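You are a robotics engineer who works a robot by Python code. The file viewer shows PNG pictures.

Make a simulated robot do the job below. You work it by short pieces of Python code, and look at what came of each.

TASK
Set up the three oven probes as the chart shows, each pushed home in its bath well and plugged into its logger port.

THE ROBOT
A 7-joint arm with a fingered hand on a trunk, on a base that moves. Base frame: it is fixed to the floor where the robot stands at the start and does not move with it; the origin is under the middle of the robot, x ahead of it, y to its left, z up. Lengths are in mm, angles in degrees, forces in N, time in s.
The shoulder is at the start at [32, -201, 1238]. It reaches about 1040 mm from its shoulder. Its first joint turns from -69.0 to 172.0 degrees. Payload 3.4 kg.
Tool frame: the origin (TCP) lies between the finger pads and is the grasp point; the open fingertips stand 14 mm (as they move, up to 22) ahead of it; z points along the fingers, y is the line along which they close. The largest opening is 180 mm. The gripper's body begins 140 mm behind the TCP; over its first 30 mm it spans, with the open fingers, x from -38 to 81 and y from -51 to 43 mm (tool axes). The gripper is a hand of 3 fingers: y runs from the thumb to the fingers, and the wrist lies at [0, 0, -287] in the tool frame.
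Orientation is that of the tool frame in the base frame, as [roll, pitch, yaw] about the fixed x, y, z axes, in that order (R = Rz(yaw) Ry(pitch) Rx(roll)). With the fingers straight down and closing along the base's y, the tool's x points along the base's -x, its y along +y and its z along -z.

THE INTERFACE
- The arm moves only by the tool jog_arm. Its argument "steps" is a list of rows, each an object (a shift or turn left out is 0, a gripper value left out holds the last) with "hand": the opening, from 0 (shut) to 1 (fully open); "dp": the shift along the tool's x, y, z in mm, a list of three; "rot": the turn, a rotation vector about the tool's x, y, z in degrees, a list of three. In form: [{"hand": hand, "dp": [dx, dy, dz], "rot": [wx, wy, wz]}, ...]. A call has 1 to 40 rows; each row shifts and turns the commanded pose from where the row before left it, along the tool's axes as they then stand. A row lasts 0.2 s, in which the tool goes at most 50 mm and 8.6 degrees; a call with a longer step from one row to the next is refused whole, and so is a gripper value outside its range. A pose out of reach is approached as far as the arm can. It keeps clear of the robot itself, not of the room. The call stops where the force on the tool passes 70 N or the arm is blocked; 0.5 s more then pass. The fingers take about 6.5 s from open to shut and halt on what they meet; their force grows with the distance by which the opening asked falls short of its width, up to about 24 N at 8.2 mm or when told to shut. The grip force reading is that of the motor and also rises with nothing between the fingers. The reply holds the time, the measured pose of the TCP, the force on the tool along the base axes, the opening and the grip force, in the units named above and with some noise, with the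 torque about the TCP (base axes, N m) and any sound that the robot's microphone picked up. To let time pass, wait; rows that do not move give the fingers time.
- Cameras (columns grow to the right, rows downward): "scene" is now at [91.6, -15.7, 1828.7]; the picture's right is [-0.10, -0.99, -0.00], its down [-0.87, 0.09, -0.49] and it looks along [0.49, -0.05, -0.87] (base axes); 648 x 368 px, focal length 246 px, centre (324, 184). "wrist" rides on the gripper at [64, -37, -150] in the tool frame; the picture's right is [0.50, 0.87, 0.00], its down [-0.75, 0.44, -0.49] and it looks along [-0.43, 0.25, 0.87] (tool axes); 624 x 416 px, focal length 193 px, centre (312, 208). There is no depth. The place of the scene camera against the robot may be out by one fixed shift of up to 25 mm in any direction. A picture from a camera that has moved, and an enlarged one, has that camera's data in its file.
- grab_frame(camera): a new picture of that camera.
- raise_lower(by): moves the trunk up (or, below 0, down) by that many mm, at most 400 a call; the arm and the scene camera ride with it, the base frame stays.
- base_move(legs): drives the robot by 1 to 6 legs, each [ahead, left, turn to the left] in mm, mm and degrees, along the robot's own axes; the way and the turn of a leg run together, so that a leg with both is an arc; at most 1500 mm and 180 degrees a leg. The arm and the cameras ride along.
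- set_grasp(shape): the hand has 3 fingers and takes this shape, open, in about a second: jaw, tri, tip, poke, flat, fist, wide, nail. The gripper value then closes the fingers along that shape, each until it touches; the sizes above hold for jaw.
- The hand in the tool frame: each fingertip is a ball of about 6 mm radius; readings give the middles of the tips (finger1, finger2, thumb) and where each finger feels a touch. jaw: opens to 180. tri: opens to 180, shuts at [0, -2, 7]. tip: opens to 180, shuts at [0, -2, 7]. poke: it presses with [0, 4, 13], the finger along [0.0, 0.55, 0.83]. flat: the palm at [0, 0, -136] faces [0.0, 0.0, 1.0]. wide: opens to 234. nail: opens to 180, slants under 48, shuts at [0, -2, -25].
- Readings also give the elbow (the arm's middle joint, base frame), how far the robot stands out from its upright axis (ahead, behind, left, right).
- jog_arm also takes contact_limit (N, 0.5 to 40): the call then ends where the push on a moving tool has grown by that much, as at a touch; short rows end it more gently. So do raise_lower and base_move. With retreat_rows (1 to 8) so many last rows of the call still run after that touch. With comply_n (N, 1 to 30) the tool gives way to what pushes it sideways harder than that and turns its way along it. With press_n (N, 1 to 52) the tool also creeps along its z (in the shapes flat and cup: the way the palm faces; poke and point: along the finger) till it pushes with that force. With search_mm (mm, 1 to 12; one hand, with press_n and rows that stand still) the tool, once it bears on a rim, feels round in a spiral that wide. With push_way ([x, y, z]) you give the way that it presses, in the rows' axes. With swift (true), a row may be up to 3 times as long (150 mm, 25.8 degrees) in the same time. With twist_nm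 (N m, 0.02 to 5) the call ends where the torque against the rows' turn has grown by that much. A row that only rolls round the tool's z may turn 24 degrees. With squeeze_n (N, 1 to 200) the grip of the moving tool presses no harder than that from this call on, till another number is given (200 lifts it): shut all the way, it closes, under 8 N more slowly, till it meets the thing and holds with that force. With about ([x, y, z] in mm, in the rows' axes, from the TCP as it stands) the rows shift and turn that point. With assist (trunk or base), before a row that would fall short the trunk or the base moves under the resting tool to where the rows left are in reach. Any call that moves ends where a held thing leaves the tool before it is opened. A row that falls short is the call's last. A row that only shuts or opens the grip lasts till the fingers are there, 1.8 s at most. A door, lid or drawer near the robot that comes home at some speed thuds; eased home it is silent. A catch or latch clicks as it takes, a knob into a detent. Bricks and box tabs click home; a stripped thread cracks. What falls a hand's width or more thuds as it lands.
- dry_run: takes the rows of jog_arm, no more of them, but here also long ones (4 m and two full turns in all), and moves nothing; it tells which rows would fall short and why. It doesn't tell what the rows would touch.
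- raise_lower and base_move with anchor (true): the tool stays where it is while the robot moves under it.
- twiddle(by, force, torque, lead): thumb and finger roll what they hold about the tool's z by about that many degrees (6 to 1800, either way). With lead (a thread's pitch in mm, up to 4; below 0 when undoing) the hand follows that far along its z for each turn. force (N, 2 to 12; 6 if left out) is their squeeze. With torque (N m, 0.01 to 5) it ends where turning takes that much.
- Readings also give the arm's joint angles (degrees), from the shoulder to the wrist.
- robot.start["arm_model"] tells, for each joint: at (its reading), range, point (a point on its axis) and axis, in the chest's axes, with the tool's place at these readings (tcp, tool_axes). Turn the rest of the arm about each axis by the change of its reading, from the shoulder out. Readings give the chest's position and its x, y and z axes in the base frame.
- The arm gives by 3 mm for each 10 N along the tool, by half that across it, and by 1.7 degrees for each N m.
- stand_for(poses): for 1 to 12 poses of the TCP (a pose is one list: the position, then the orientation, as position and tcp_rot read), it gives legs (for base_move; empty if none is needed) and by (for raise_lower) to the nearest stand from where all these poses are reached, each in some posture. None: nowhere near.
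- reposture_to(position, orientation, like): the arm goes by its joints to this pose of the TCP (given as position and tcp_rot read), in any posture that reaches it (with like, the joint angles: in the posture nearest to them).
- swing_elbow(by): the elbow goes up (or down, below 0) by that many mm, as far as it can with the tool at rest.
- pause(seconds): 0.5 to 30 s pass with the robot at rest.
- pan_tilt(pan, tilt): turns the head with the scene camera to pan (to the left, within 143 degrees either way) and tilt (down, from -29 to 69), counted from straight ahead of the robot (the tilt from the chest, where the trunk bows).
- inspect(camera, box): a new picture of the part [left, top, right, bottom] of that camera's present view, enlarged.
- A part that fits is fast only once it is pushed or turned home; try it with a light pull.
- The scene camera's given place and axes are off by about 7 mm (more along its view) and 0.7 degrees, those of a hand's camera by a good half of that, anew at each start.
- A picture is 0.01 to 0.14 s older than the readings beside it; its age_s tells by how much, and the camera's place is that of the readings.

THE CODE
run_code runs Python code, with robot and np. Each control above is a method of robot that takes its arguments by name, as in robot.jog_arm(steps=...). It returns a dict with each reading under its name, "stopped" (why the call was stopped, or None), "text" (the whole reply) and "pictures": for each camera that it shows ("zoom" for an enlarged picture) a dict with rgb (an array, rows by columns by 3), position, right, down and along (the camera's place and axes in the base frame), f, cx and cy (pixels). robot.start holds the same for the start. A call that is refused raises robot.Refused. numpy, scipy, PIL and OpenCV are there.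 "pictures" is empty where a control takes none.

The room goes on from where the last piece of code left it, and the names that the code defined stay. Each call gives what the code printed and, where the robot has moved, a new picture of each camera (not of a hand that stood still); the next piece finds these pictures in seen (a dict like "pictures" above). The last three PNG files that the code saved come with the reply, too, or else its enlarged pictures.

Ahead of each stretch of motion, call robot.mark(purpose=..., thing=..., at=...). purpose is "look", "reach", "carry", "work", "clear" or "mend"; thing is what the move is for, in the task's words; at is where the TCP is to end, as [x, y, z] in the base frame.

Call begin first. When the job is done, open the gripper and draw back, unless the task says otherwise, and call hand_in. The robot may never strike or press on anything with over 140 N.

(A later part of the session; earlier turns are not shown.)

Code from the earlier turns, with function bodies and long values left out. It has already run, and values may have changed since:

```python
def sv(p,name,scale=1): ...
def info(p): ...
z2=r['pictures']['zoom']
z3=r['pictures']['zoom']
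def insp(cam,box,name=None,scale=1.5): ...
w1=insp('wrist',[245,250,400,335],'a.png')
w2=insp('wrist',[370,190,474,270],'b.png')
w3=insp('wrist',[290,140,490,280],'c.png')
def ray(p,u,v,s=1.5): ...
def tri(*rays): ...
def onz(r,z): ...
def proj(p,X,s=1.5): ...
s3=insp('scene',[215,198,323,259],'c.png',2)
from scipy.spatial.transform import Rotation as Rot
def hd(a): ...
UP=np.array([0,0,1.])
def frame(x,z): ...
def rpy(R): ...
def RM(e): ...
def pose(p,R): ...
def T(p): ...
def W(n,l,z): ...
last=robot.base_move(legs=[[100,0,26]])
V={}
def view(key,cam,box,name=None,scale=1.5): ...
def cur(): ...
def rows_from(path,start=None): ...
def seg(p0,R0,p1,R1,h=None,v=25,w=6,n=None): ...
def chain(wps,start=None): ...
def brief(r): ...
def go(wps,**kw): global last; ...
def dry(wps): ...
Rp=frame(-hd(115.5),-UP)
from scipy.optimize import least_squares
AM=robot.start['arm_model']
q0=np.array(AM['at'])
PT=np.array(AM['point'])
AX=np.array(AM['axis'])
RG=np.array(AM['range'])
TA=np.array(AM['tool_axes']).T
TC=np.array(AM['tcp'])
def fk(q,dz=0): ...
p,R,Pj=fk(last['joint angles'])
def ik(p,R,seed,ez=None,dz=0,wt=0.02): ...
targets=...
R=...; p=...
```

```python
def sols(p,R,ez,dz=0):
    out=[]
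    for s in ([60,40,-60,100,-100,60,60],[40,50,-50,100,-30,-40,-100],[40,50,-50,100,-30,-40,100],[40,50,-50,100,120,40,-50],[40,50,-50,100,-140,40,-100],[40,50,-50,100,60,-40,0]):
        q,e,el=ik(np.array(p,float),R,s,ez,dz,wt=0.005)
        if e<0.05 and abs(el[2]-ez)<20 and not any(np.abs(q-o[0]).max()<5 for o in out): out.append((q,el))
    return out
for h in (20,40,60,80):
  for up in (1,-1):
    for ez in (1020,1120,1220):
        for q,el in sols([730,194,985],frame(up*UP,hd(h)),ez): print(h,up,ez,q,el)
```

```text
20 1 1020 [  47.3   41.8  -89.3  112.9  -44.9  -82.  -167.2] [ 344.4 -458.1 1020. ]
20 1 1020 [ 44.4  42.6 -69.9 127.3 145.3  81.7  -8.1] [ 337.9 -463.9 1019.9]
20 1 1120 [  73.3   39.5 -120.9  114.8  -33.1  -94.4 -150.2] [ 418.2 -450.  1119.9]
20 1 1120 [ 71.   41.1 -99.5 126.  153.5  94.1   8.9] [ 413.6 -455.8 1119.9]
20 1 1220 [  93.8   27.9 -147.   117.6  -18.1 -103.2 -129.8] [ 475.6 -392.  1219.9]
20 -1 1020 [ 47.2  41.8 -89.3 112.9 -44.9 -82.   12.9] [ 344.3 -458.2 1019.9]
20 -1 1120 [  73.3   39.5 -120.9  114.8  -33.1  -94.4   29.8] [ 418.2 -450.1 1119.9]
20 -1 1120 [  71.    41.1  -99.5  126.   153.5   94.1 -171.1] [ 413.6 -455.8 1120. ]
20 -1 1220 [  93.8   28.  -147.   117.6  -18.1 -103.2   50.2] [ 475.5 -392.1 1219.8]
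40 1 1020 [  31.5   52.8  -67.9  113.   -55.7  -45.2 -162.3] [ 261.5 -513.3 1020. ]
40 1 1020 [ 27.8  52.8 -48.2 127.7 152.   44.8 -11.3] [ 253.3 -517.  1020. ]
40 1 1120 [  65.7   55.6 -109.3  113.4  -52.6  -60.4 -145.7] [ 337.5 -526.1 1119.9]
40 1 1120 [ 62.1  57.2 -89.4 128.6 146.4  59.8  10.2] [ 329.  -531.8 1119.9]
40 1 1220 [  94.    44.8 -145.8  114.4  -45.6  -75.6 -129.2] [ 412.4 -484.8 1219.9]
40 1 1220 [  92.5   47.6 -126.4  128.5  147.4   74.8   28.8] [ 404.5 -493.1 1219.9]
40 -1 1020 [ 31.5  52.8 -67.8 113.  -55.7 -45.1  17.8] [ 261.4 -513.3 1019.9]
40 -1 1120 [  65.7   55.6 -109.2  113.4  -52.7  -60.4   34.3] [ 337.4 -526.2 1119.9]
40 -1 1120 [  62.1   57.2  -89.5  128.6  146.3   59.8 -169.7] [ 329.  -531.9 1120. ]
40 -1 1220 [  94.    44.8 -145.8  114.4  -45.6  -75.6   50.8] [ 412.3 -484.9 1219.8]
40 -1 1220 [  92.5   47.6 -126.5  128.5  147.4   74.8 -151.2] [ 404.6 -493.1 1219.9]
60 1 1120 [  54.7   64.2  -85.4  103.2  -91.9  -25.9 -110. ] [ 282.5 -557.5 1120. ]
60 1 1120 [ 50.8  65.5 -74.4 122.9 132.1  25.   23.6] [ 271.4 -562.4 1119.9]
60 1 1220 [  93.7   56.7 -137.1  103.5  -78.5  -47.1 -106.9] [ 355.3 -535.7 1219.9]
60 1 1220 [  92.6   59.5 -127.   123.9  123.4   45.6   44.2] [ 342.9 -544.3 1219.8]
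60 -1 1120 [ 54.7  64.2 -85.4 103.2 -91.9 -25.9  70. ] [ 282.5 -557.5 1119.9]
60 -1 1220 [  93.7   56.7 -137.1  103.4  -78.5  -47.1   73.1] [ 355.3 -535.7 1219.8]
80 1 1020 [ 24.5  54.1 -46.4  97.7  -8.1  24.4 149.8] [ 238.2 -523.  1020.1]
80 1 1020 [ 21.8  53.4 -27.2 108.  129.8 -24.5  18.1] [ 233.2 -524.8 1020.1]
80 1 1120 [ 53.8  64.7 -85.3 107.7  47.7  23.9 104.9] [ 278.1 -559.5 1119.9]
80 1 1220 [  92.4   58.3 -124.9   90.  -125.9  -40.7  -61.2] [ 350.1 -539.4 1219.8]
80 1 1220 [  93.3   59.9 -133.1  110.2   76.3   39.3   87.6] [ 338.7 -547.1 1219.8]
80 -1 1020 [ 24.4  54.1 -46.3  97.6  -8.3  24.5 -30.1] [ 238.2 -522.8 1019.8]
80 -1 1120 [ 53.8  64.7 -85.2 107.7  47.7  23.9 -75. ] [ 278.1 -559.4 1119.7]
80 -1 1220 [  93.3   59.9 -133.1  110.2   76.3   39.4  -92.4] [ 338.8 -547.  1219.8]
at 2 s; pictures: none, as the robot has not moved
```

```python
targets['start']=(W(505,-75,1110),Rp)
for k,(p,R) in targets.items():
    for ez in (1150,1280):
        print(k,ez,*ik(np.array(p,float),R,[80,40,-90,100,80 if R[2,2]<-0.9 else -20,-80,-100],ez,wt=0.005))
```

```text
hoverW 1150 [  75.5   30.6  -67.   123.2   85.3 -109.7  -90.9] 0.000312961497759882 [ 461.8 -397.6 1150. ]
hoverW 1280 [ 99.8  34.2 -93.3 123.2  95.7 -87.4 -91. ] 0.00015093353524010044 [ 460.2 -416.9 1280. ]
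pickW 1150 [ 76.8  33.8 -85.6 121.9  76.8 -93.1 -92.4] 0.00019335566047391092 [ 452.6 -414.3 1150. ]
pickW 1280 [ 101.3   31.  -112.5  122.2   87.1  -70.9  -89.5] 0.00024082944845798775 [ 469.5 -399.8 1280. ]
pickG 1150 [ 78.8  21.5 -93.4 136.   75.3 -93.3 -35.6] 0.000688427538086289 [ 486.6 -338.3 1150. ]
pickG 1280 [ 100.5   17.8 -111.4  136.3   81.7  -71.4  -31.8] 0.0008147406661944306 [ 501.  -316.4 1280. ]
C 1150 [  73.9   57.1 -118.6  112.2  -50.   -64.5 -140.7] 0.0003379622730497362 [ 341.2 -533.7 1150. ]
C 1280 [  95.4   47.8 -147.   113.1  -44.   -75.6 -127.9] 0.45423079379919945 [ 398.1 -499.9 1225.6]
A 1150 [  79.4   41.4 -128.7  116.5  -40.6  -82.6 -144.6] 0.0003081770249876948 [ 419.3 -462.1 1150. ]
A 1280 [  93.5   32.3 -147.   117.9  -32.9  -90.8 -131.9] 0.674527289583381 [ 461.5 -418.1 1217.9]
Atop 1150 [  76.    22.7  -61.9   91.9   74.7 -111.5  -61.7] 0.00044048203943096887 [ 482.7 -349.8 1150. ]
Atop 1280 [ 99.5  27.5 -95.   92.2  96.3 -88.1 -59.8] 0.00026284371480658834 [ 480.6 -376.5 1280. ]
Ctop 1150 [  74.9   29.4  -58.    87.3   72.6 -111.6  -73.9] 0.0004472876811348592 [ 464.7 -392.1 1150. ]
Ctop 1280 [100.2  34.7 -96.7  87.8  96.5 -88.1 -71.6] 0.00018848954215188693 [ 458.5 -419.8 1280. ]
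p1 1150 [ 71.   49.9 -69.1 100.7  77.4 -96.6 -33.6] 0.0004986097208337123 [ 382.2 -501.2 1150. ]
p1 1280 [ 104.    49.6 -114.   100.9   94.8  -73.9  -32.1] 0.0005626424863715065 [ 394.6 -500.3 1280. ]
p3 1150 [ 64.7  59.4 -60.9  98.1  77.1 -96.6 -46.8] 0.00046174911667934627 [ 327.4 -542.7 1150. ]
p3 1280 [ 107.5   59.8 -118.5   98.4   95.5  -73.8  -45.3] 0.0005037589456950237 [ 339.5 -544.3 1279.9]
p3t 1150 [ 10.3  79.8 -47.5 124.2 -13.2 -49.1   7.5] 0.003703314048145231 [ 159.1 -598.4 1150.1]
p3t 1280 [ 102.7   80.9 -147.   123.1  -18.7  -49.6   26.8] 0.1875749275266667 [ 206.8 -601.6 1225.5]
start 1150 [  89.    31.6  -57.5  129.5  108.6 -115.   -78.3] 1.2558100875113098 [ 469.2 -405.5 1235.7]
start 1280 [  97.3   34.6  -66.3  129.3  110.7 -107.4  -80.9] 0.00042925772840478804 [ 457.8 -420.9 1280. ]
at 2 s; pictures: none, as the robot has not moved
```

```python
p=W(520,-75,1070)
q,e,el=ik(p,Rp,[97,34,-80,127,100,-97,-85],1270,wt=0.005);print(q,e,el)
robot.mark(purpose='reach',thing='white probe',at=p.tolist())
try:
    last=robot.reposture_to(position=p.tolist(),orientation=rpy(Rp),like=q.tolist()); print(last['text'])
except robot.Refused as ex: print('refused',ex)
```

```text
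[  96.2   35.8  -72.8  129.5  105.2 -102.8  -83.8] 7.830460187932058e-05 [ 455.2 -427.  1270. ]
clock: 9.4
position: [498.6, 163.2, 1071.0]
tcp_rot: [180.0, 0.3, -64.5]
contact_force: [0.0, 0.1, -0.3]
torque: [-0.01, -0.02, 0.01]
grip_width: 179.7
grip_force: 0.0
shape: jaw
fingertips: [[83.3, 48.1, 7.0], [-82.9, 48.6, 7.1], [0.5, -95.7, 7.3]]
joint angles: [94.9, 34.7, -70.9, 129.4, 104.9, -104.3, -82.8]
elbow: [598.4, -175.3, 1263.9]
trunk travel left (down, up): [-344.0, 198.0]
robot x, y, heading: [99.9, 20.7, 25.7]
stands out: [528.0, 280.0, 264.0, 476.0]
chest position: [114.2, 25.1, 1237.9]
chest axes: [[0.8993, 0.4353, -0.0426], [-0.4356, 0.9002, 0.0034], [0.0398, 0.0155, 0.9991]]
head pan, tilt: [-5.7, 60.3]
at 9 s; pictures: scene, wrist
```

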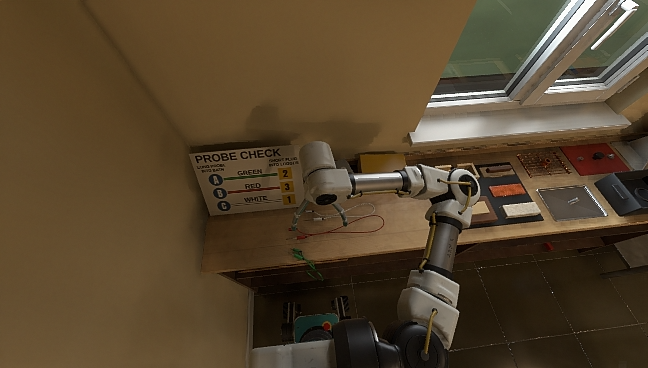

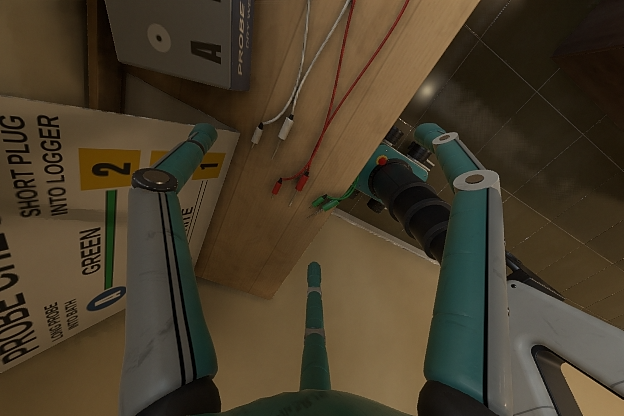

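```python
view('w6','wrist',[235,105,345,220],'a.png',2)
view('w7','wrist',[100,0,260,107],'b.png')
view('s5','scene',[335,140,443,201],'c.png')
```

```text
at 9 s; pictures: a.png, b.png, c.png
```

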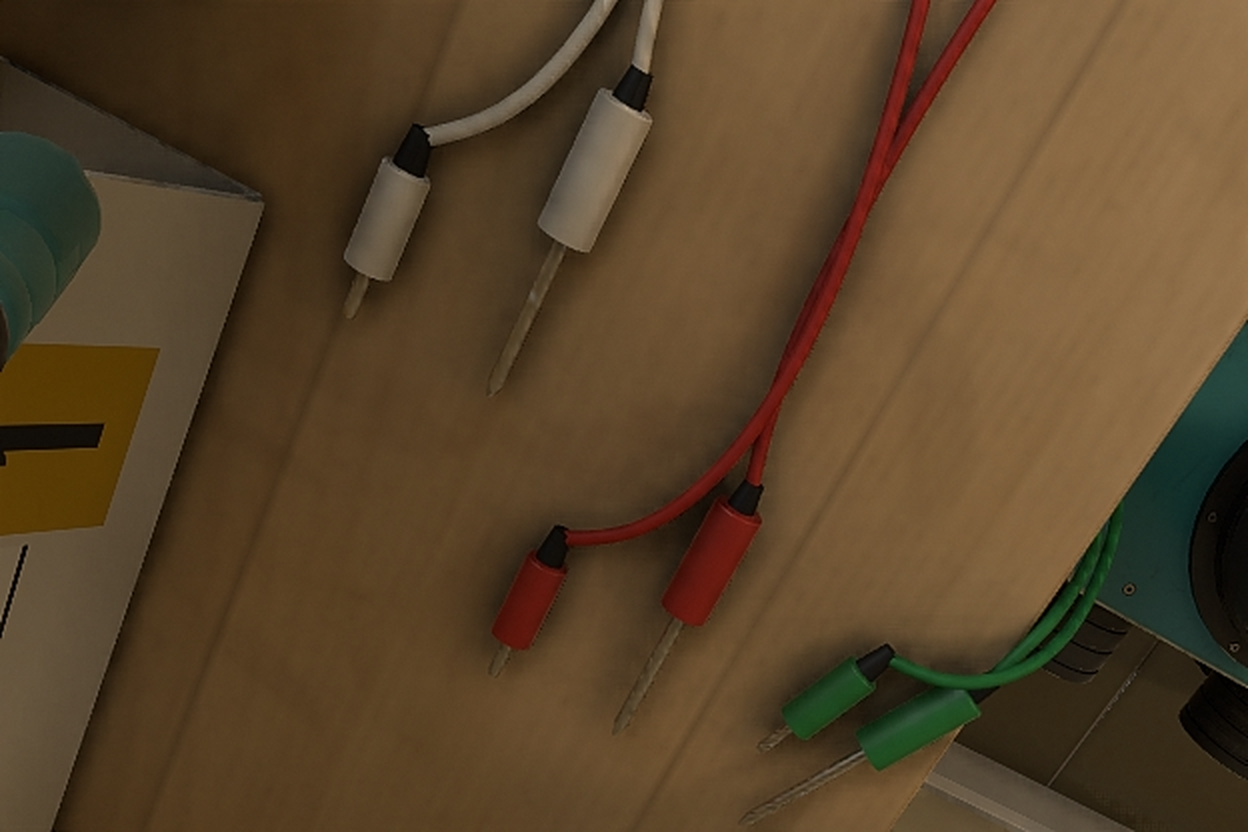

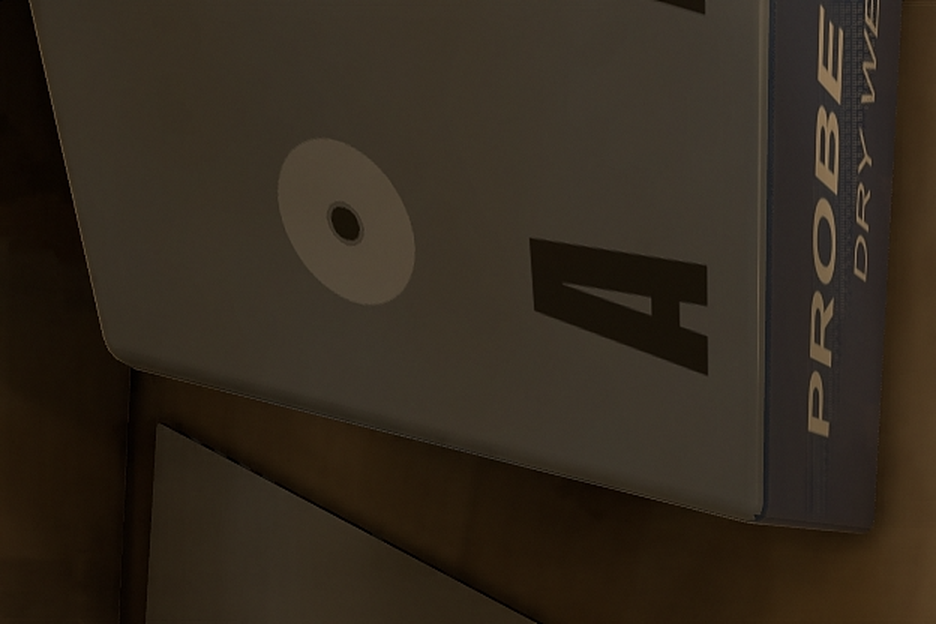

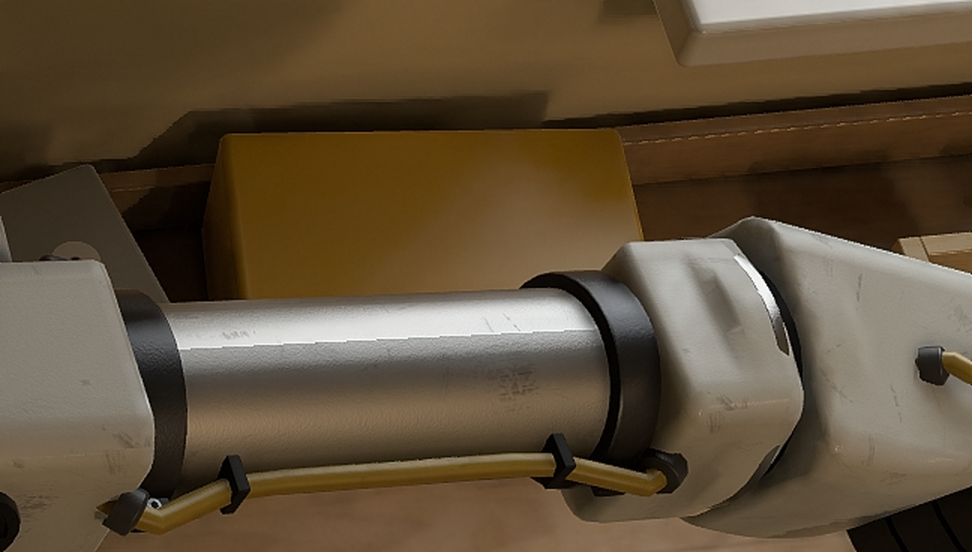

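```python
OBS=[] # (point, view, u, v, scale)
def add(vk,s,**pts):
    for k,(u,v) in pts.items(): OBS.append((k,vk,u,v,s))
add('z2',1.5,A=(245,362),B=(306,314),C=(364,267),p1=(554,297.5),p2=(629,267),p3=(703,238))
add('w1',1.5,A=(834,399),B=(726,413),C=(620,427),p2=(283,239),p3=(165,227))
add('w4',1.5,A=(766.5,508),B=(640.5,485.5),C=(512,463),p2=(182,94.5),p1=(330,174))
add('w7',1.5,A=(345,223))
add('s4',2,A=(653,133),B=(722,109),C=(790,85),p3=(1116,173),wT=(543,403),wt=(539,352),rT=(436,517),rt=(433,461),gT=(427,583),gt=(465,574))
add('s3',2,wt=(346,151),wT=(393,237),rt=(221,425),rT=(268,518),gt=(359,595),gT=(297,642))
add('w2',1.5,wT=(446,461),wt=(411,538))
add('w5',1.5,wT=(427,489),wt=(355,577),rT=(759,415),rt=(674,511),gT=(886,313),gt=(809,289))
add('w6',2,wT=(490,397),wt=(347,319),rT=(615,735),rt=(492,676),gT=(741,824),gt=(759,749))
def camfix(z,c):
    Rc=np.column_stack([z['right'],z['down'],z['along']]); U,_,Vt=np.linalg.svd(Rc); Rc=U@Vt
    o=dict(z); R2=Rc@Rot.from_rotvec(np.radians(c[3:6])).as_matrix()
    o['position']=np.array(z['position'])+Rc@c[:3]; o['right'],o['down'],o['along']=R2.T; return o
CAL={'wrist':np.zeros(6),'scene':np.zeros(6)};PX={};PRI=[]
def st(z): return (z['cam'],)+tuple(np.round(np.array(z['position'])/3).astype(int))
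def ba(verbose=True,sp=0.4,sr=0.08):
    names=sorted({o[0] for o in OBS}); sts=sorted({st(V[o[1]]) for o in OBS})
    X0=[tri(*[ray(V[o[1]],*o[2:]) for o in OBS if o[0]==n])[0] for n in names]
    x0=np.concatenate([np.zeros(12+6*len(sts)),np.ravel(X0)]); k0=12+6*len(sts)
    vs=sorted({o[1] for o in OBS})
    def f(x):
        c={'wrist':x[:6],'scene':x[6:12]}; X=x[k0:].reshape(-1,3); S=x[12:k0].reshape(-1,6)
        cams={v:camfix(V[v],c[V[v]['cam']]+S[sts.index(st(V[v]))]) for v in vs}
        e=[(proj(cams[v],X[names.index(n)],s)-[u,w])/s/0.8 for n,v,u,w,s in OBS]
        e+=[x[:3]/3,x[3:6]/0.35,x[6:9]/15,x[9:12]/0.6,S[:,:3].ravel()/sp,S[:,3:].ravel()/sr]
        D=dict(zip(names,X))
        e+=[np.atleast_1d(g(D,c)) for g in PRI]
        return np.concatenate(e)
    s=least_squares(f,x0,loss='soft_l1',f_scale=2)
    CAL['wrist']=s.x[:6];CAL['scene']=s.x[6:12]
    sd=np.sqrt(np.diag(np.linalg.inv(s.jac.T@s.jac)))
    for i,n in enumerate(names): PX[n]=s.x[k0+3*i:k0+3*i+3]
    with np.printoptions(precision=2):
        print('cost',s.cost,CAL,sd[:12])
    if verbose:
        for i,n in enumerate(names): print(n,PX[n],sd[k0+3*i:k0+3*i+3])
        for i,o in enumerate(OBS):
            if np.abs(s.fun[2*i:2*i+2]).max()>2: print('  res',o,s.fun[2*i:2*i+2])
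    return s
PRI=[lambda D,c:[(D['A'][2]-D['B'][2])/0.1,(D['C'][2]-D['B'][2])/0.1,(D['p1'][2]-D['p2'][2])/0.1,(D['p3'][2]-D['p2'][2])/0.1,(D['wT'][2]-D['rT'][2])/0.3,(D['wt'][2]-D['rt'][2])/0.3],
 lambda D,c:(D['A']+D['C']-2*D['B'])/0.1,lambda D,c:(D['p1']+D['p3']-2*D['p2'])/0.1]
s=ba()
```

```text
cost 11.525289171346722 {'wrist': array([-2.17,  1.52,  0.83,  0.03, -0.43,  0.1 ]), 'scene': array([ 7.8 , -4.05,  2.81,  0.46,  0.64, -0.14])} [1.33 1.97 2.69 0.15 0.16 0.21 4.97 7.21 4.37 0.37 0.27 0.25]
A [706.3 235.2 940. ] [2.  1.8 3.8]
B [741.6 196.6 940. ] [2.1 1.8 3.8]
C [776.8 158.  940. ] [2.3 1.8 3.8]
gT [381.7 269.2 866.6] [1.1 1.4 3.8]
gt [396.9 251.7 861.4] [1.  1.3 3.8]
p1 [778.8  32.8 884.7] [2.3 1.8 4.1]
p2 [800.4 -23.3 884.7] [2.5 1.9 4.1]
p3 [822.  -79.5 884.7] [2.7 2.  4.1]
rT [425.  283.  862.5] [1.1 1.4 3.8]
rt [460.  301.4 861. ] [1.2 1.5 3.8]
wT [522.5 247.5 862.5] [1.2 1.3 3.8]
wt [557.9 265.2 861. ] [1.3 1.5 3.8]
at 9 s; pictures: none, as the robot has not moved
```

```python
robot.mark(purpose='reach',thing='white probe',at=[547,190,870])
go([dict(p=[546,189,935],R=frame(-hd(115.3),-UP),h=0.19,n=27)])
```

```text
27 rows
stopped None | pos [547.0, 190.1, 935.1] rot [179.8, -0.2, -65.0] F [0.0, -0.3, -0.2] w 34.6 gf 0.1
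  tips [[20.2, 12.0, 6.8], [-19.8, 12.6, 7.4], [-0.3, -24.5, 6.8]] J [86.4, 34.2, -85.8, 122.8, 86.4, -93.8, -90.9] elbow [600.1, -168.9, 1206.5]
   torque: [-0.03, -0.02, 0.0]
   joints allow a turn about the tool's z of: [260.0, -80.0]
at 15 s; pictures: scene, wrist
```

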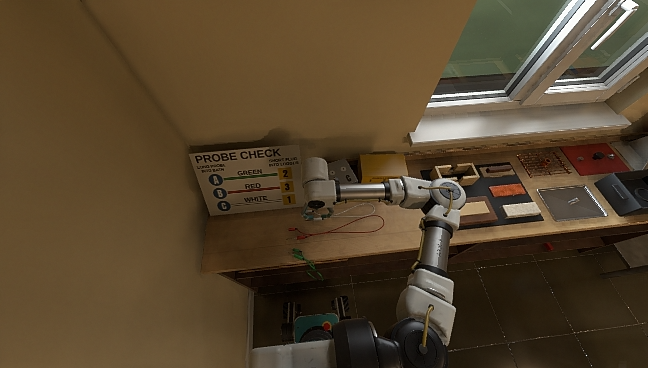

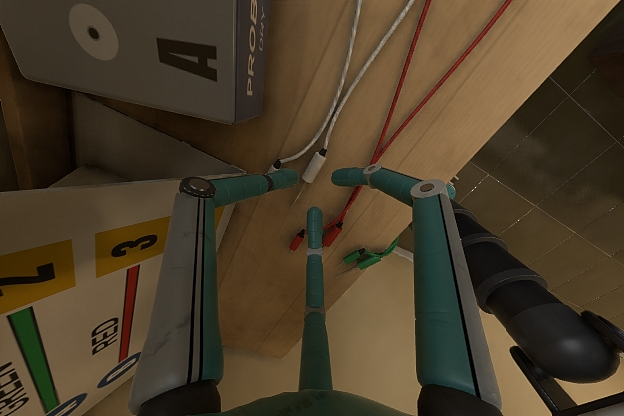

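```python
view('w8','wrist',[165,110,465,310],'a.png',2)
view('w9','wrist',[255,135,385,275],'b.png',2)
view('s6','scene',[265,175,373,236],'c.png',2)
view('w10','wrist',[45,0,149,69])
```

```text
at 15 s; pictures: a.png, b.png, c.png
```

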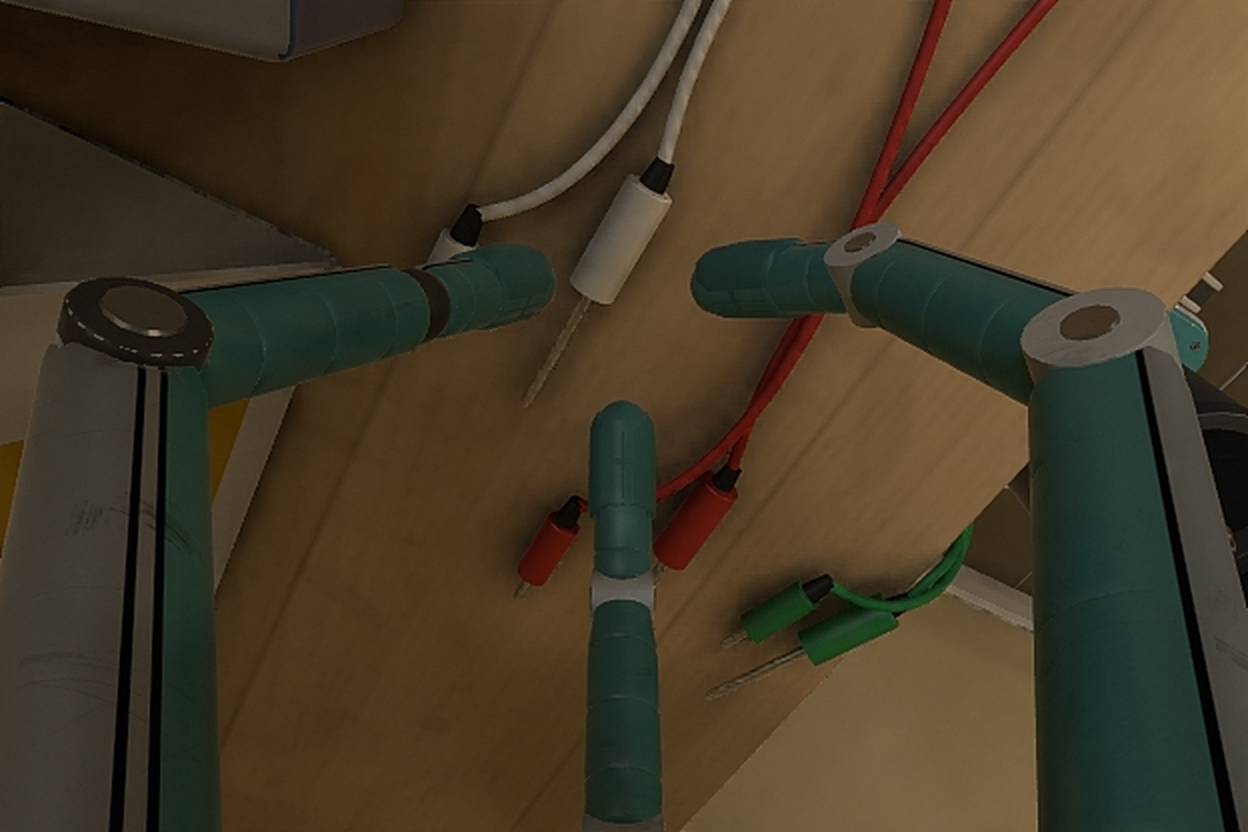

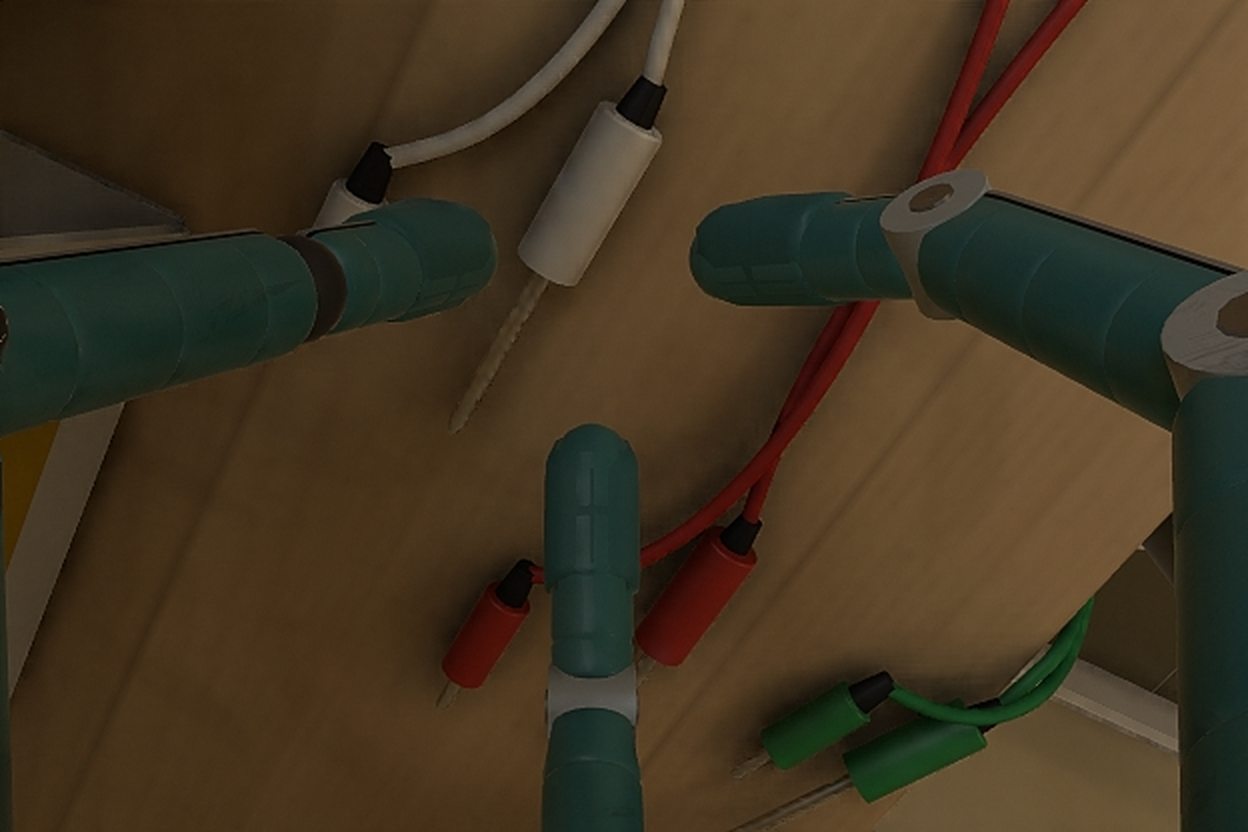

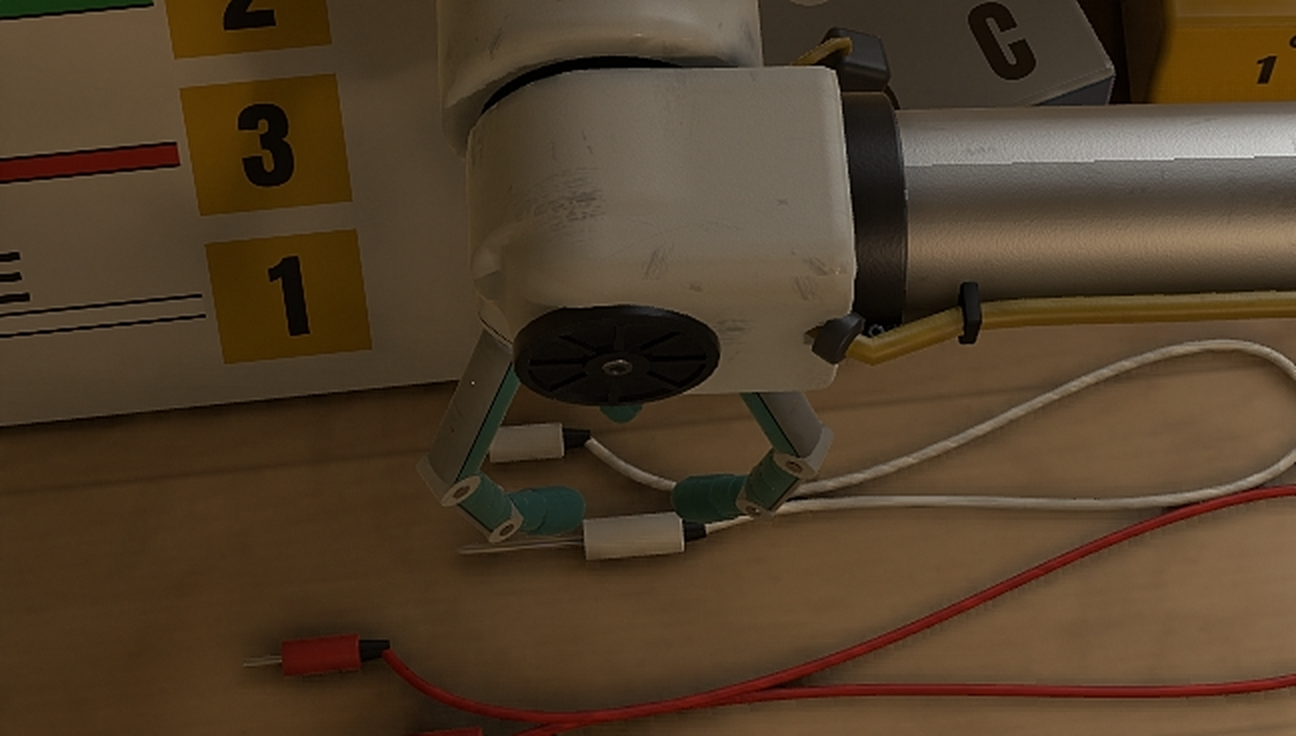

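```python
def dark_center(z,guess,rad,s=1):
    g=np.asarray(z['rgb']).astype(float).mean(2); u,v=np.array(guess)/s; rad=rad/s
    Y,X=np.mgrid[:g.shape[0],:g.shape[1]]
    for _ in range(3):
        m=(X+.5-u)**2+(Y+.5-v)**2<rad**2
        th=(np.percentile(g[m],2)+np.percentile(g[m],70))/2
        w=m&(g<th); u,v=X[w].mean()+.5,Y[w].mean()+.5
    return u*s,v*s
def C(vk): return camfix(V[vk],CAL[V[vk]['cam']])
g=proj(C('w10'),PX['A'],1); a=dark_center(V['w10'],g,75); print(g,a)
add('w10',1,A=a)
add('w9',2,wT=(452,435),rt=(438,710),gt=(731,777))
add('w8',2,gT=(705,698))
s=ba()
def toolray(vk,u,v,s):
    o,d=ray(C(vk),u,v,s); z=V[vk]; return z['R'].T@(o-z['tcp']),z['R'].T@d
def onfinger(vk,u,v,s,ang,off=0):
    o,d=toolray(vk,u,v,s); e=hd(ang); n=hd(ang+90); sg=np.sign(o@n)
    X=o+d*((sg*off-o@n)/(d@n)); return np.array([X@e,X[2]])
print('f1 mid',onfinger('w8',1089,322,2,30,8),'dist',onfinger('w8',860,242,2,30,7),'tip',onfinger('w8',722,283,2,30,0))
print('th mid',onfinger('w8',143,311,2,-90,8),'dist',onfinger('w8',420,305,2,-90,0),'tip',onfinger('w8',524,280,2,-90,0))
print('f2 mid',onfinger('s6',461,491,2,150,8),'dist',onfinger('s6',505,529,2,150,7),'tip',onfinger('s6',563,510,2,150,0))
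for t in last['fingertips']:
    X=V['w9']['tcp']+V['w9']['R']@np.array(t); print(proj(C('w9'),X,2),proj(V['w9'],X,2),proj(C('s6'),X,2))
```

```text
[290.2 209.9] (np.float64(291.4220046465317), np.float64(200.71374045801528))
cost 13.138623090510336 {'wrist': array([-2.27,  1.68,  0.73,  0.05, -0.45,  0.18]), 'scene': array([ 7.59, -4.45,  3.85,  0.45,  0.68, -0.09])} [1.13 1.84 2.67 0.12 0.16 0.2  4.92 7.16 3.59 0.37 0.27 0.24]
A [706.3 234.4 940.5] [1.4 1.6 3.3]
B [741.5 195.8 940.5] [1.4 1.6 3.3]
C [776.7 157.2 940.5] [1.5 1.7 3.3]
gT [382.2 268.7 867.2] [1.  1.  3.3]
gt [397.4 251.3 862.2] [0.9 0.9 3.3]
p1 [778.6  32.2 885.1] [1.9 1.7 3.8]
p2 [800.2 -23.9 885.1] [2.  1.8 3.8]
p3 [821.7 -80.  885.1] [2.3 1.9 3.8]
rT [425.6 282.4 863.3] [1.  1.  3.3]
rt [460.5 300.7 861.6] [1.1 1.  3.3]
wT [522.7 246.7 863.3] [1.  1.  3.2]
wt [558.1 264.4 861.7] [1.1 1.1 3.3]
f1 mid [ 60.1 -68.5] dist [ 47.5 -17.9] tip [22.2 13.1]
th mid [ 65.6 -71.1] dist [ 41.9 -23.1] tip [26.  10.2]
f2 mid [ 64.9 -84.5] dist [ 52.1 -34.8] tip [27.3 -1.6]
[748.1 268.6] [723.1 280.4] [697.5 504.2]
[610.7 474.2] [587.3 483.4] [575.6 516.7]
[457.5 266.5] [433.8 277.1] [626.4 407.4]
at 15 s; pictures: none, as the robot has not moved
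```

```python
with np.printoptions(precision=4):
    for k in ['w1','w4','w6','w7','w8','w9','w10']:
        z=V[k]; print(k,z['position'],z['R'].T@(np.array(z['position'])-z['tcp']),z['R'].T@z['right'],z['R'].T@z['along'])
for i in range(3):
    r=robot.grab_frame(camera='wrist'); print({k:v for k,v in r.items() if k!='pictures'},info(r['pictures']['wrist']))
```

```text
w1 [ 343.8 -208.5 1293.1] [  65.6372  -35.7533 -149.7626] [ 0.5015  0.8651 -0.0007] [-0.4251  0.2471  0.8708]
w4 [ 499.9  -15.3 1292.4] [  64.8301  -36.7006 -149.0036] [0.501  0.8654 0.0002] [-0.4274  0.2473  0.8696]
w6 [ 560.4  123.4 1219.7] [  61.749   -38.6454 -149.0254] [ 0.5002  0.8659 -0.0008] [-0.4252  0.2465  0.8709]
w7 [ 560.4  123.4 1219.7] [  61.749   -38.6454 -149.0254] [ 0.5002  0.8659 -0.0008] [-0.4252  0.2465  0.8709]
w8 [ 608.   149.2 1084.3] [  63.3681  -37.4794 -149.1114] [ 0.5003  0.8658 -0.    ] [-0.424   0.2451  0.8718]
w9 [ 608.   149.2 1084.3] [  63.3681  -37.4794 -149.1114] [ 0.5003  0.8658 -0.    ] [-0.424   0.2451  0.8718]
w10 [ 608.   149.2 1084.3] [  63.3681  -37.4794 -149.1114] [ 0.5003  0.8658 -0.    ] [-0.424   0.2451  0.8718]
{'stopped': None, 'text': 'taken', 'taken': ''} {'position': [608.0, 149.2, 1084.3], 'right': [-0.5733, -0.8193, 0.0048], 'down': [-0.7135, 0.5021, 0.4888], 'along': [-0.4028, 0.2767, -0.8724], 'f': 193.3, 'cx': 312.0, 'cy': 208.0, 'age_s': 0.038, 'rgb': (416, 624, 3)}
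{'stopped': None, 'text': 'taken', 'taken': ''} {'position': [608.0, 149.2, 1084.3], 'right': [-0.5733, -0.8193, 0.0048], 'down': [-0.7135, 0.5021, 0.4888], 'along': [-0.4028, 0.2767, -0.8724], 'f': 193.3, 'cx': 312.0, 'cy': 208.0, 'age_s': 0.038, 'rgb': (416, 624, 3)}
{'stopped': None, 'text': 'taken', 'taken': ''} {'position': [608.0, 149.2, 1084.3], 'right': [-0.5733, -0.8193, 0.0048], 'down': [-0.7135, 0.5021, 0.4888], 'along': [-0.4028, 0.2767, -0.8724], 'f': 193.3, 'cx': 312.0, 'cy': 208.0, 'age_s': 0.038, 'rgb': (416, 624, 3)}
at 15 s; pictures: none, as the robot has not moved
```

```python
for i in range(4):
    r=robot.pause(seconds=0.5); z=robot.grab_frame(camera='wrist')['pictures']['wrist']
    print(r['position'],r['tcp_rot'],r['fingertips'],r['joint angles'],z['position'],z['right'],z['along'])
```

```text
[546.7, 190.2, 935.0] [179.8, -0.2, -65.0] [[20.2, 12.0, 6.8], [-19.8, 12.6, 7.4], [-0.3, -24.5, 6.8]] [86.4, 34.2, -85.8, 122.8, 86.4, -93.8, -90.9] [ 607.8  149.2 1084.2] [-0.6 -0.8  0. ] [-0.4  0.3 -0.9]
[546.7, 190.2, 935.1] [179.8, -0.2, -65.0] [[20.2, 12.0, 6.8], [-19.8, 12.6, 7.4], [-0.3, -24.5, 6.8]] [86.4, 34.3, -85.8, 122.8, 86.4, -93.8, -90.9] [ 607.8  149.1 1084.2] [-0.6 -0.8  0. ] [-0.4  0.3 -0.9]
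[546.8, 190.2, 935.1] [179.8, -0.2, -65.0] [[20.2, 12.0, 6.8], [-19.8, 12.6, 7.4], [-0.3, -24.5, 6.8]] [86.4, 34.3, -85.8, 122.8, 86.4, -93.8, -90.9] [ 607.8  149.1 1084.3] [-0.6 -0.8  0. ] [-0.4  0.3 -0.9]
[546.8, 190.2, 935.1] [179.8, -0.2, -65.0] [[20.2, 12.0, 6.8], [-19.8, 12.6, 7.4], [-0.3, -24.5, 6.8]] [86.4, 34.3, -85.8, 122.8, 86.4, -93.8, -90.9] [ 607.8  149.1 1084.2] [-0.6 -0.8  0. ] [-0.4  0.3 -0.9]
at 17 s; pictures: scene, wrist
```

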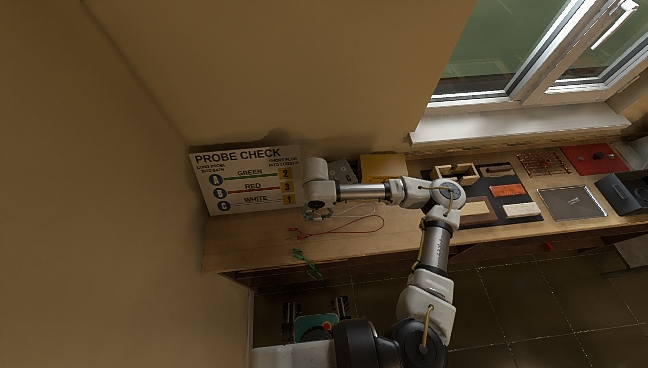

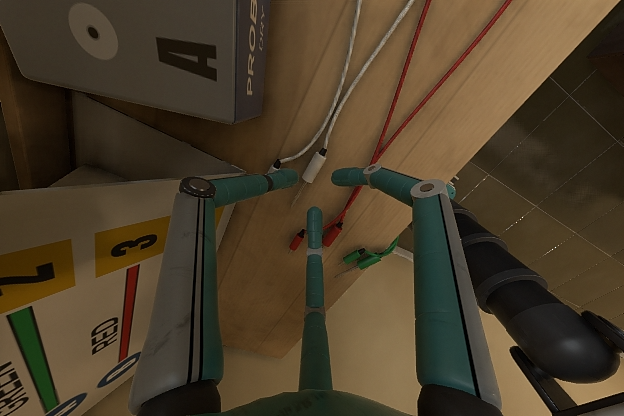

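```python
CP=np.array([63.9,-36.9,-149.3]);CR=frame([0.5,0.866025,0],[-0.4257,0.2458,0.8708])
def nomcam(z):
    o=dict(z);o['position']=CP;o['right'],o['down'],o['along']=CR.T;return o
def fromtcp(z):
    o=dict(z);o['position']=z['tcp']+z['R']@CP;o['right'],o['down'],o['along']=(z['R']@CR).T;return o
ft=np.array([[20.2,12.0,6.8],[-19.8,12.6,7.4],[-0.3,-24.5,6.8]]);fo=np.array([[735,257],[591,467],[454,252]])
def fprior(D,c):
    cam=camfix(nomcam(V['w9']),c['wrist'])
    return np.concatenate([(proj(cam,t,2)-o)/6 for t,o in zip(ft,fo)])
V0=dict(V)
for pri in (PRI[:3],PRI[:3]+[fprior]):
    PRI=pri
    for mode in ('given','tcp'):
        for k in V0: V[k]=fromtcp(V0[k]) if (mode=='tcp' and V0[k]['cam']=='wrist') else V0[k]
        print(mode,len(PRI)); s=ba(False,0.15,0.03); print(PX['wT'],PX['A'],fprior(None,CAL))
V.update(V0)
```

```text
given 3
cost 21.025251831429216 {'wrist': array([-2.45,  2.17,  0.5 ,  0.11, -0.44,  0.21]), 'scene': array([8.53, 2.09, 3.57, 0.79, 0.64, 0.09])} [0.75 1.64 2.65 0.08 0.11 0.12 4.55 6.52 3.13 0.33 0.24 0.17]
[522.7 246.9 863.4] [706.5 234.6 940.7] [ 1.4  1.3  2.7  0.5 -0.1  1.8]
tcp 3
cost 27.583988212275152 {'wrist': array([-3.14,  0.64,  0.27, -0.1 , -0.25, -0.23]), 'scene': array([10.9 ,  3.26,  4.67,  0.87,  0.53, -0.21])} [0.74 1.6  2.61 0.08 0.11 0.12 4.54 6.81 3.1  0.35 0.24 0.18]
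[522.2 245.6 863.6] [705.3 233.7 941.9] [1.8 2.6 2.7 1.5 0.4 2.7]
given 4
cost 24.30874180700752 {'wrist': array([-1.88,  3.42, -0.92,  0.15, -0.47,  0.18]), 'scene': array([8.41, 1.44, 2.78, 0.79, 0.64, 0.05])} [0.58 0.64 1.57 0.07 0.09 0.11 4.54 6.5  2.4  0.34 0.24 0.16]
[522.4 246.6 865.5] [706.1 234.5 942.5] [ 0.6  0.2  2.1 -0.7 -0.4  0.7]
tcp 4
cost 31.810346446770172 {'wrist': array([-2.45,  2.85, -2.28, -0.03, -0.28, -0.28]), 'scene': array([10.65,  1.82,  3.01,  0.86,  0.53, -0.28])} [0.58 0.66 1.61 0.07 0.09 0.12 4.53 6.76 2.43 0.36 0.24 0.18]
[521.7 245.3 867.2] [704.8 233.8 945.1] [ 0.7  0.7  2.  -0.7 -0.   0.8]
at 17 s; pictures: none, as the robot has not moved
```

```python
s=ba(True,0.5,0.08)
zc=PX['wT'][2]
fr=onz(ray(C('w9'),549,265,2),zc);bk=onz(ray(C('w9'),631.5,120.5,2),zc);tp=onz(ray(C('w9'),452,435,2),zc)
def head(d): return np.degrees(np.arctan2(d[1],d[0]))
print(tp,fr,bk,np.linalg.norm(tp-fr),np.linalg.norm(fr-bk),head(tp-bk),head(fr-bk))
print('dia',np.linalg.norm(onz(ray(C('w9'),519,250,2),zc)-onz(ray(C('w9'),579,280,2),zc)))
def lean(a,u,th):
    a=np.array(a,float);u=np.array(u,float);t=np.radians(th)
    return frame(np.cross(a,u),np.sin(t)*a-np.cos(t)*u)
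TH=53
aw=hd(head(tp-bk)); Rw=lean(aw,UP,TH); pin_w=fr-aw*24
tcp_w=pin_w-Rw@np.array([0,8,7]); print(tcp_w)
for uh in (150,180,206,230):
    Rb=lean(-UP,hd(uh),TH)
    print(uh); dry([dict(p=tcp_w+UP*30,R=Rw,n=8),dict(p=tcp_w),dict(p=tcp_w+UP*60),dict(p=PX['C']+UP*100,R=Rb,n=10),dict(p=PX['C']+UP*25)])
    print(ik(PX['C']+UP*25,Rb,[80,40,-90,110,30,-60,-100],1200))
print(ik(tcp_w,Rw,[60,40,-70,110,50,-60,0],1100))
```

```text
cost 15.686036821515271 {'wrist': array([-1.57,  3.24, -0.49,  0.1 , -0.44,  0.09]), 'scene': array([ 7.38, -4.7 ,  3.74,  0.46,  0.67, -0.18])} [0.72 0.68 1.88 0.11 0.13 0.18 4.92 7.15 3.1  0.37 0.27 0.22]
A [705.3 234.5 942.7] [1.2 1.3 2.3]
B [740.5 196.1 942.7] [1.2 1.3 2.3]
C [775.6 157.7 942.7] [1.3 1.5 2.3]
gT [381.8 268.2 869.5] [0.9 0.9 2. ]
gt [397.  250.8 864.5] [0.9 0.8 2. ]
p1 [777.8  32.9 887.4] [1.7 1.4 2.9]
p2 [799.4 -23.1 887.4] [1.8 1.5 2.8]
p3 [821.  -79.1 887.4] [2.1 1.6 2.9]
rT [425.  281.9 865.7] [0.9 0.9 2. ]
rt [459.8 300.2 864. ] [1.  0.9 2. ]
wT [522.  246.5 865.7] [0.8 0.8 2. ]
wt [557.3 264.2 864. ] [0.9 0.9 2. ]
[522.  245.8 865.7] [541.7 205.1 865.7] [556.3 175.1 865.7] 45.216522739499695 33.335636550550184 115.88216786976854 115.87389870539192
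dia 13.730724735868613
[552.6 182.8 876.3]
150
would fall short: row 7, 8, 9, 10, 11, 12, 13, 14, 15, 16, 17, 18, 19, 20, 21, 22, 23, 24, 25, 26, 27 (row 7: joint 7 at its end (1 is at the shoulder); short by 4.0 mm and 14.0 degrees; another posture of the arm reaches the last pose; with assist the robot looks for a place from which the rows are in reach)
fingertips at the last pose, as now bent (base frame): [[797.0, 168.0, 970.0], [778.0, 133.0, 970.0], [763.0, 165.0, 948.0]]
(array([ 123.5,    7.8, -147. ,  123.3,   63. ,  -73.8, -172. ]), np.float64(142.95499383028192), array([ 470.9, -262.4, 1413.2]))
180
would fall short: row 7, 8, 9, 10, 11, 12, 13, 14, 15, 16, 17, 18, 19, 20, 21, 22, 23, 24, 25, 26, 27 (row 7: joint 7 at its end (1 is at the shoulder); short by 4.0 mm and 14.0 degrees; another posture of the arm reaches the last pose; with assist the robot looks for a place from which the rows are in reach)
fingertips at the last pose, as now bent (base frame): [[789.0, 178.0, 970.0], [789.0, 138.0, 970.0], [761.0, 158.0, 948.0]]
(array([ 123.5,    6.2, -147. ,  132.7,   49.7,  -79.6, -172. ]), np.float64(200.31068852466387), array([ 471.6, -251.6, 1413.7]))
206
would fall short: row 7, 8, 9, 10, 11, 12, 13, 14, 15, 16, 17, 18, 19, 20, 21, 22, 23, 24, 25, 26, 27 (row 7: joint 7 at its end (1 is at the shoulder); short by 4.0 mm and 14.0 degrees; another posture of the arm reaches the last pose; with assist the robot looks for a place from which the rows are in reach)
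fingertips at the last pose, as now bent (base frame): [[779.0, 182.0, 970.0], [797.0, 146.0, 970.0], [762.0, 151.0, 948.0]]
(array([  83.4,   50. ,  -79.3,  103.9, -124.8,   73.1, -123.7]), np.float64(0.023471222132241464), array([ 395.4, -501.4, 1201.5]))
230
would fall short: row 7, 8, 9, 10, 11, 12, 13, 14, 15, 16, 17, 18, 19, 20, 21, 22, 23, 24, 25, 26, 27 (row 7: joint 7 at its end (1 is at the shoulder); short by 4.0 mm and 14.0 degrees; another posture of the arm reaches the last pose; with assist the robot looks for a place from which the rows are in reach)
fingertips at the last pose, as now bent (base frame): [[769.0, 181.0, 970.0], [800.0, 156.0, 970.0], [766.0, 146.0, 948.0]]
(array([ 82.5,  58.4, -89.3, 119.2,  56.3, -57.4,  45.3]), np.float64(0.02066926017287398), array([ 351.4, -537.6, 1199.3]))
(array([ 49. ,  60. , -61.8, 118.7, 105.4, -50.5, 129.3]), np.float64(0.017479728315673276), array([ 294.1, -545. , 1100.1]))
at 17 s; pictures: scene, wrist
```

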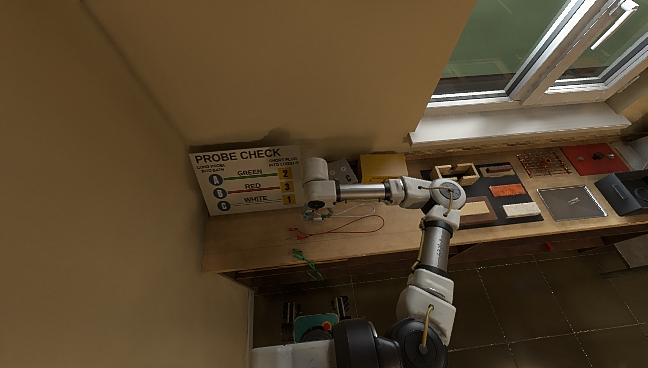

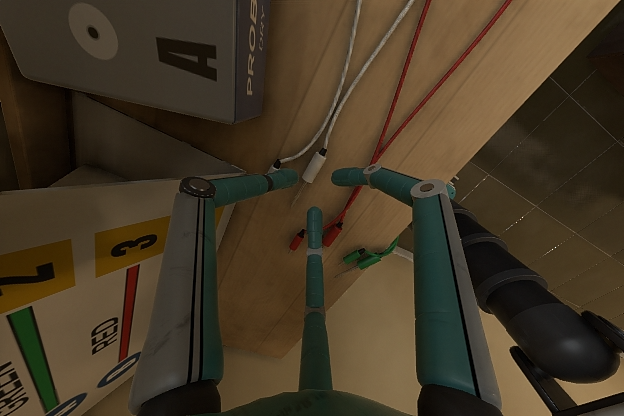

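```python
RV=Rot.from_euler('z',120,degrees=True).as_matrix()  # virtual frame in tool frame
def leanT(a,u,th): return lean(a,u,th)@RV.T
def pinch(r): return RV@np.array([0,r/2,7.0])
Rw=leanT(aw,UP,TH); tcp_w=pin_w-Rw@pinch(16)
print(Rot.from_matrix(cur()[1].T@Rw).as_rotvec(degrees=True))
for uh in (180,206,230):
    Rb=leanT(-UP,hd(uh),TH)
    print(uh,np.degrees(Rot.from_matrix(Rw.T@Rb).magnitude())); dry([dict(p=tcp_w+UP*30,R=Rw,n=12),dict(p=tcp_w),dict(p=tcp_w+UP*60),dict(p=PX['C']+UP*100,R=Rb,n=10),dict(p=PX['C']+UP*25)])
    print(ik(PX['C']+UP*25,Rb,[80,40,-90,110,60,-60,-60],1200))
for ez in (1050,1150,1250):
    print('pick',ik(tcp_w,Rw,[60,40,-70,110,90,-60,0],ez))
    for k in ('p1','p3'):
        print(k,ik(PX[k]-hd(21)*40,leanT(hd(21),UP,TH),[50,70,-80,120,-20,-50,150],ez))
for k in ('p1','p3'):
    dry([dict(p=tcp_w+UP*30,R=Rw,n=12),dict(p=tcp_w),dict(p=tcp_w+UP*40),dict(p=PX[k]-hd(21)*70,R=leanT(hd(21),UP,TH),n=14),dict(p=PX[k]-hd(21)*20)])
```

```text
[-67.9 -17.9 135.2]
180 106.36402713409346
every row is in reach
fingertips at the last pose, as now bent (base frame): [[761.0, 158.0, 949.0], [789.0, 178.0, 970.0], [790.0, 137.0, 970.0]]
(array([ 85.9,  40.2, -94.9, 115.8,  45.5, -92.4, -16.8]), np.float64(0.007408202081427125), array([ 438.9, -451.4, 1199.9]))
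206 120.06805371421741
every row is in reach
fingertips at the last pose, as now bent (base frame): [[763.0, 152.0, 949.0], [779.0, 182.0, 970.0], [797.0, 145.0, 970.0]]
(array([ 84.5,  51.4, -93.8, 121.1,  44.5, -73.4, -42.5]), np.float64(0.005177934913022194), array([ 388.5, -507.7, 1199.9]))
230 134.77360663911386
every row is in reach
fingertips at the last pose, as now bent (base frame): [[766.0, 147.0, 949.0], [768.0, 181.0, 970.0], [800.0, 155.0, 970.0]]
(array([ 82.7,  58.4, -89.6, 119.2,  56.4, -57.3, -74.6]), np.float64(0.002703309239364821), array([ 351.4, -537.6, 1200. ]))
pick (array([ 35.6,  55. , -44.8, 119. ,  99.2, -59.4,  11.5]), np.float64(0.006162123446280184), array([ 276.1, -528.1, 1050.4]))
p1 (array([ 16.7,  62.6, -48.2, 131.7,  -1.4, -66.4, 135.7]), np.float64(0.0146577908069639), array([ 195.4, -555.6, 1050.9]))
p3 (array([-14.8,  61.7,  -8.3, 128.2,   9.6, -51.4, 118.1]), np.float64(0.029689816809735637), array([ 101.1, -560.9, 1050.7]))
pick (array([ 65.9,  62.1, -81.8, 118.3, 113. , -42.3,   5.4]), np.float64(0.003824940701543022), array([ 313.9, -551.6, 1149.5]))
p1 (array([ 57.2,  72. , -95.4, 131.3,  -3.4, -63.2, 156.3]), np.float64(0.006683356441571275), array([ 245.8, -581.6, 1149.4]))
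p3 (array([ -9.5,  79.6, -24. , 126.4,   0.4, -44.6, 143.1]), np.float64(0.05675964751416544), array([ 136.9, -600.5, 1151.4]))
pick (array([  98.7,   56.7, -120.3,  115.6,  138.4,  -29.1,  -12.2]), np.float64(0.019179136926568526), array([ 360.5, -533.2, 1248. ]))
p1 (array([  95.4,   68.3, -138.4,  130.9,   -5.5,  -61.1,  172. ]), np.float64(0.4872539318675287), array([ 288.4, -575.7, 1222.7]))
p3 (array([ 106.5,   85.8, -147. ,  124.8,   -8.2,  -41.5,  163. ]), np.float64(0.11114052061108375), array([ 175.8, -607.3, 1223. ]))
every row is in reach
fingertips at the last pose, as now bent (base frame): [[778.0, 32.0, 903.0], [766.0, 6.0, 875.0], [751.0, 44.0, 874.0]]
every row is in reach
fingertips at the last pose, as now bent (base frame): [[821.0, -79.0, 903.0], [809.0, -106.0, 875.0], [794.0, -67.0, 875.0]]
at 17 s; pictures: scene, wrist
```

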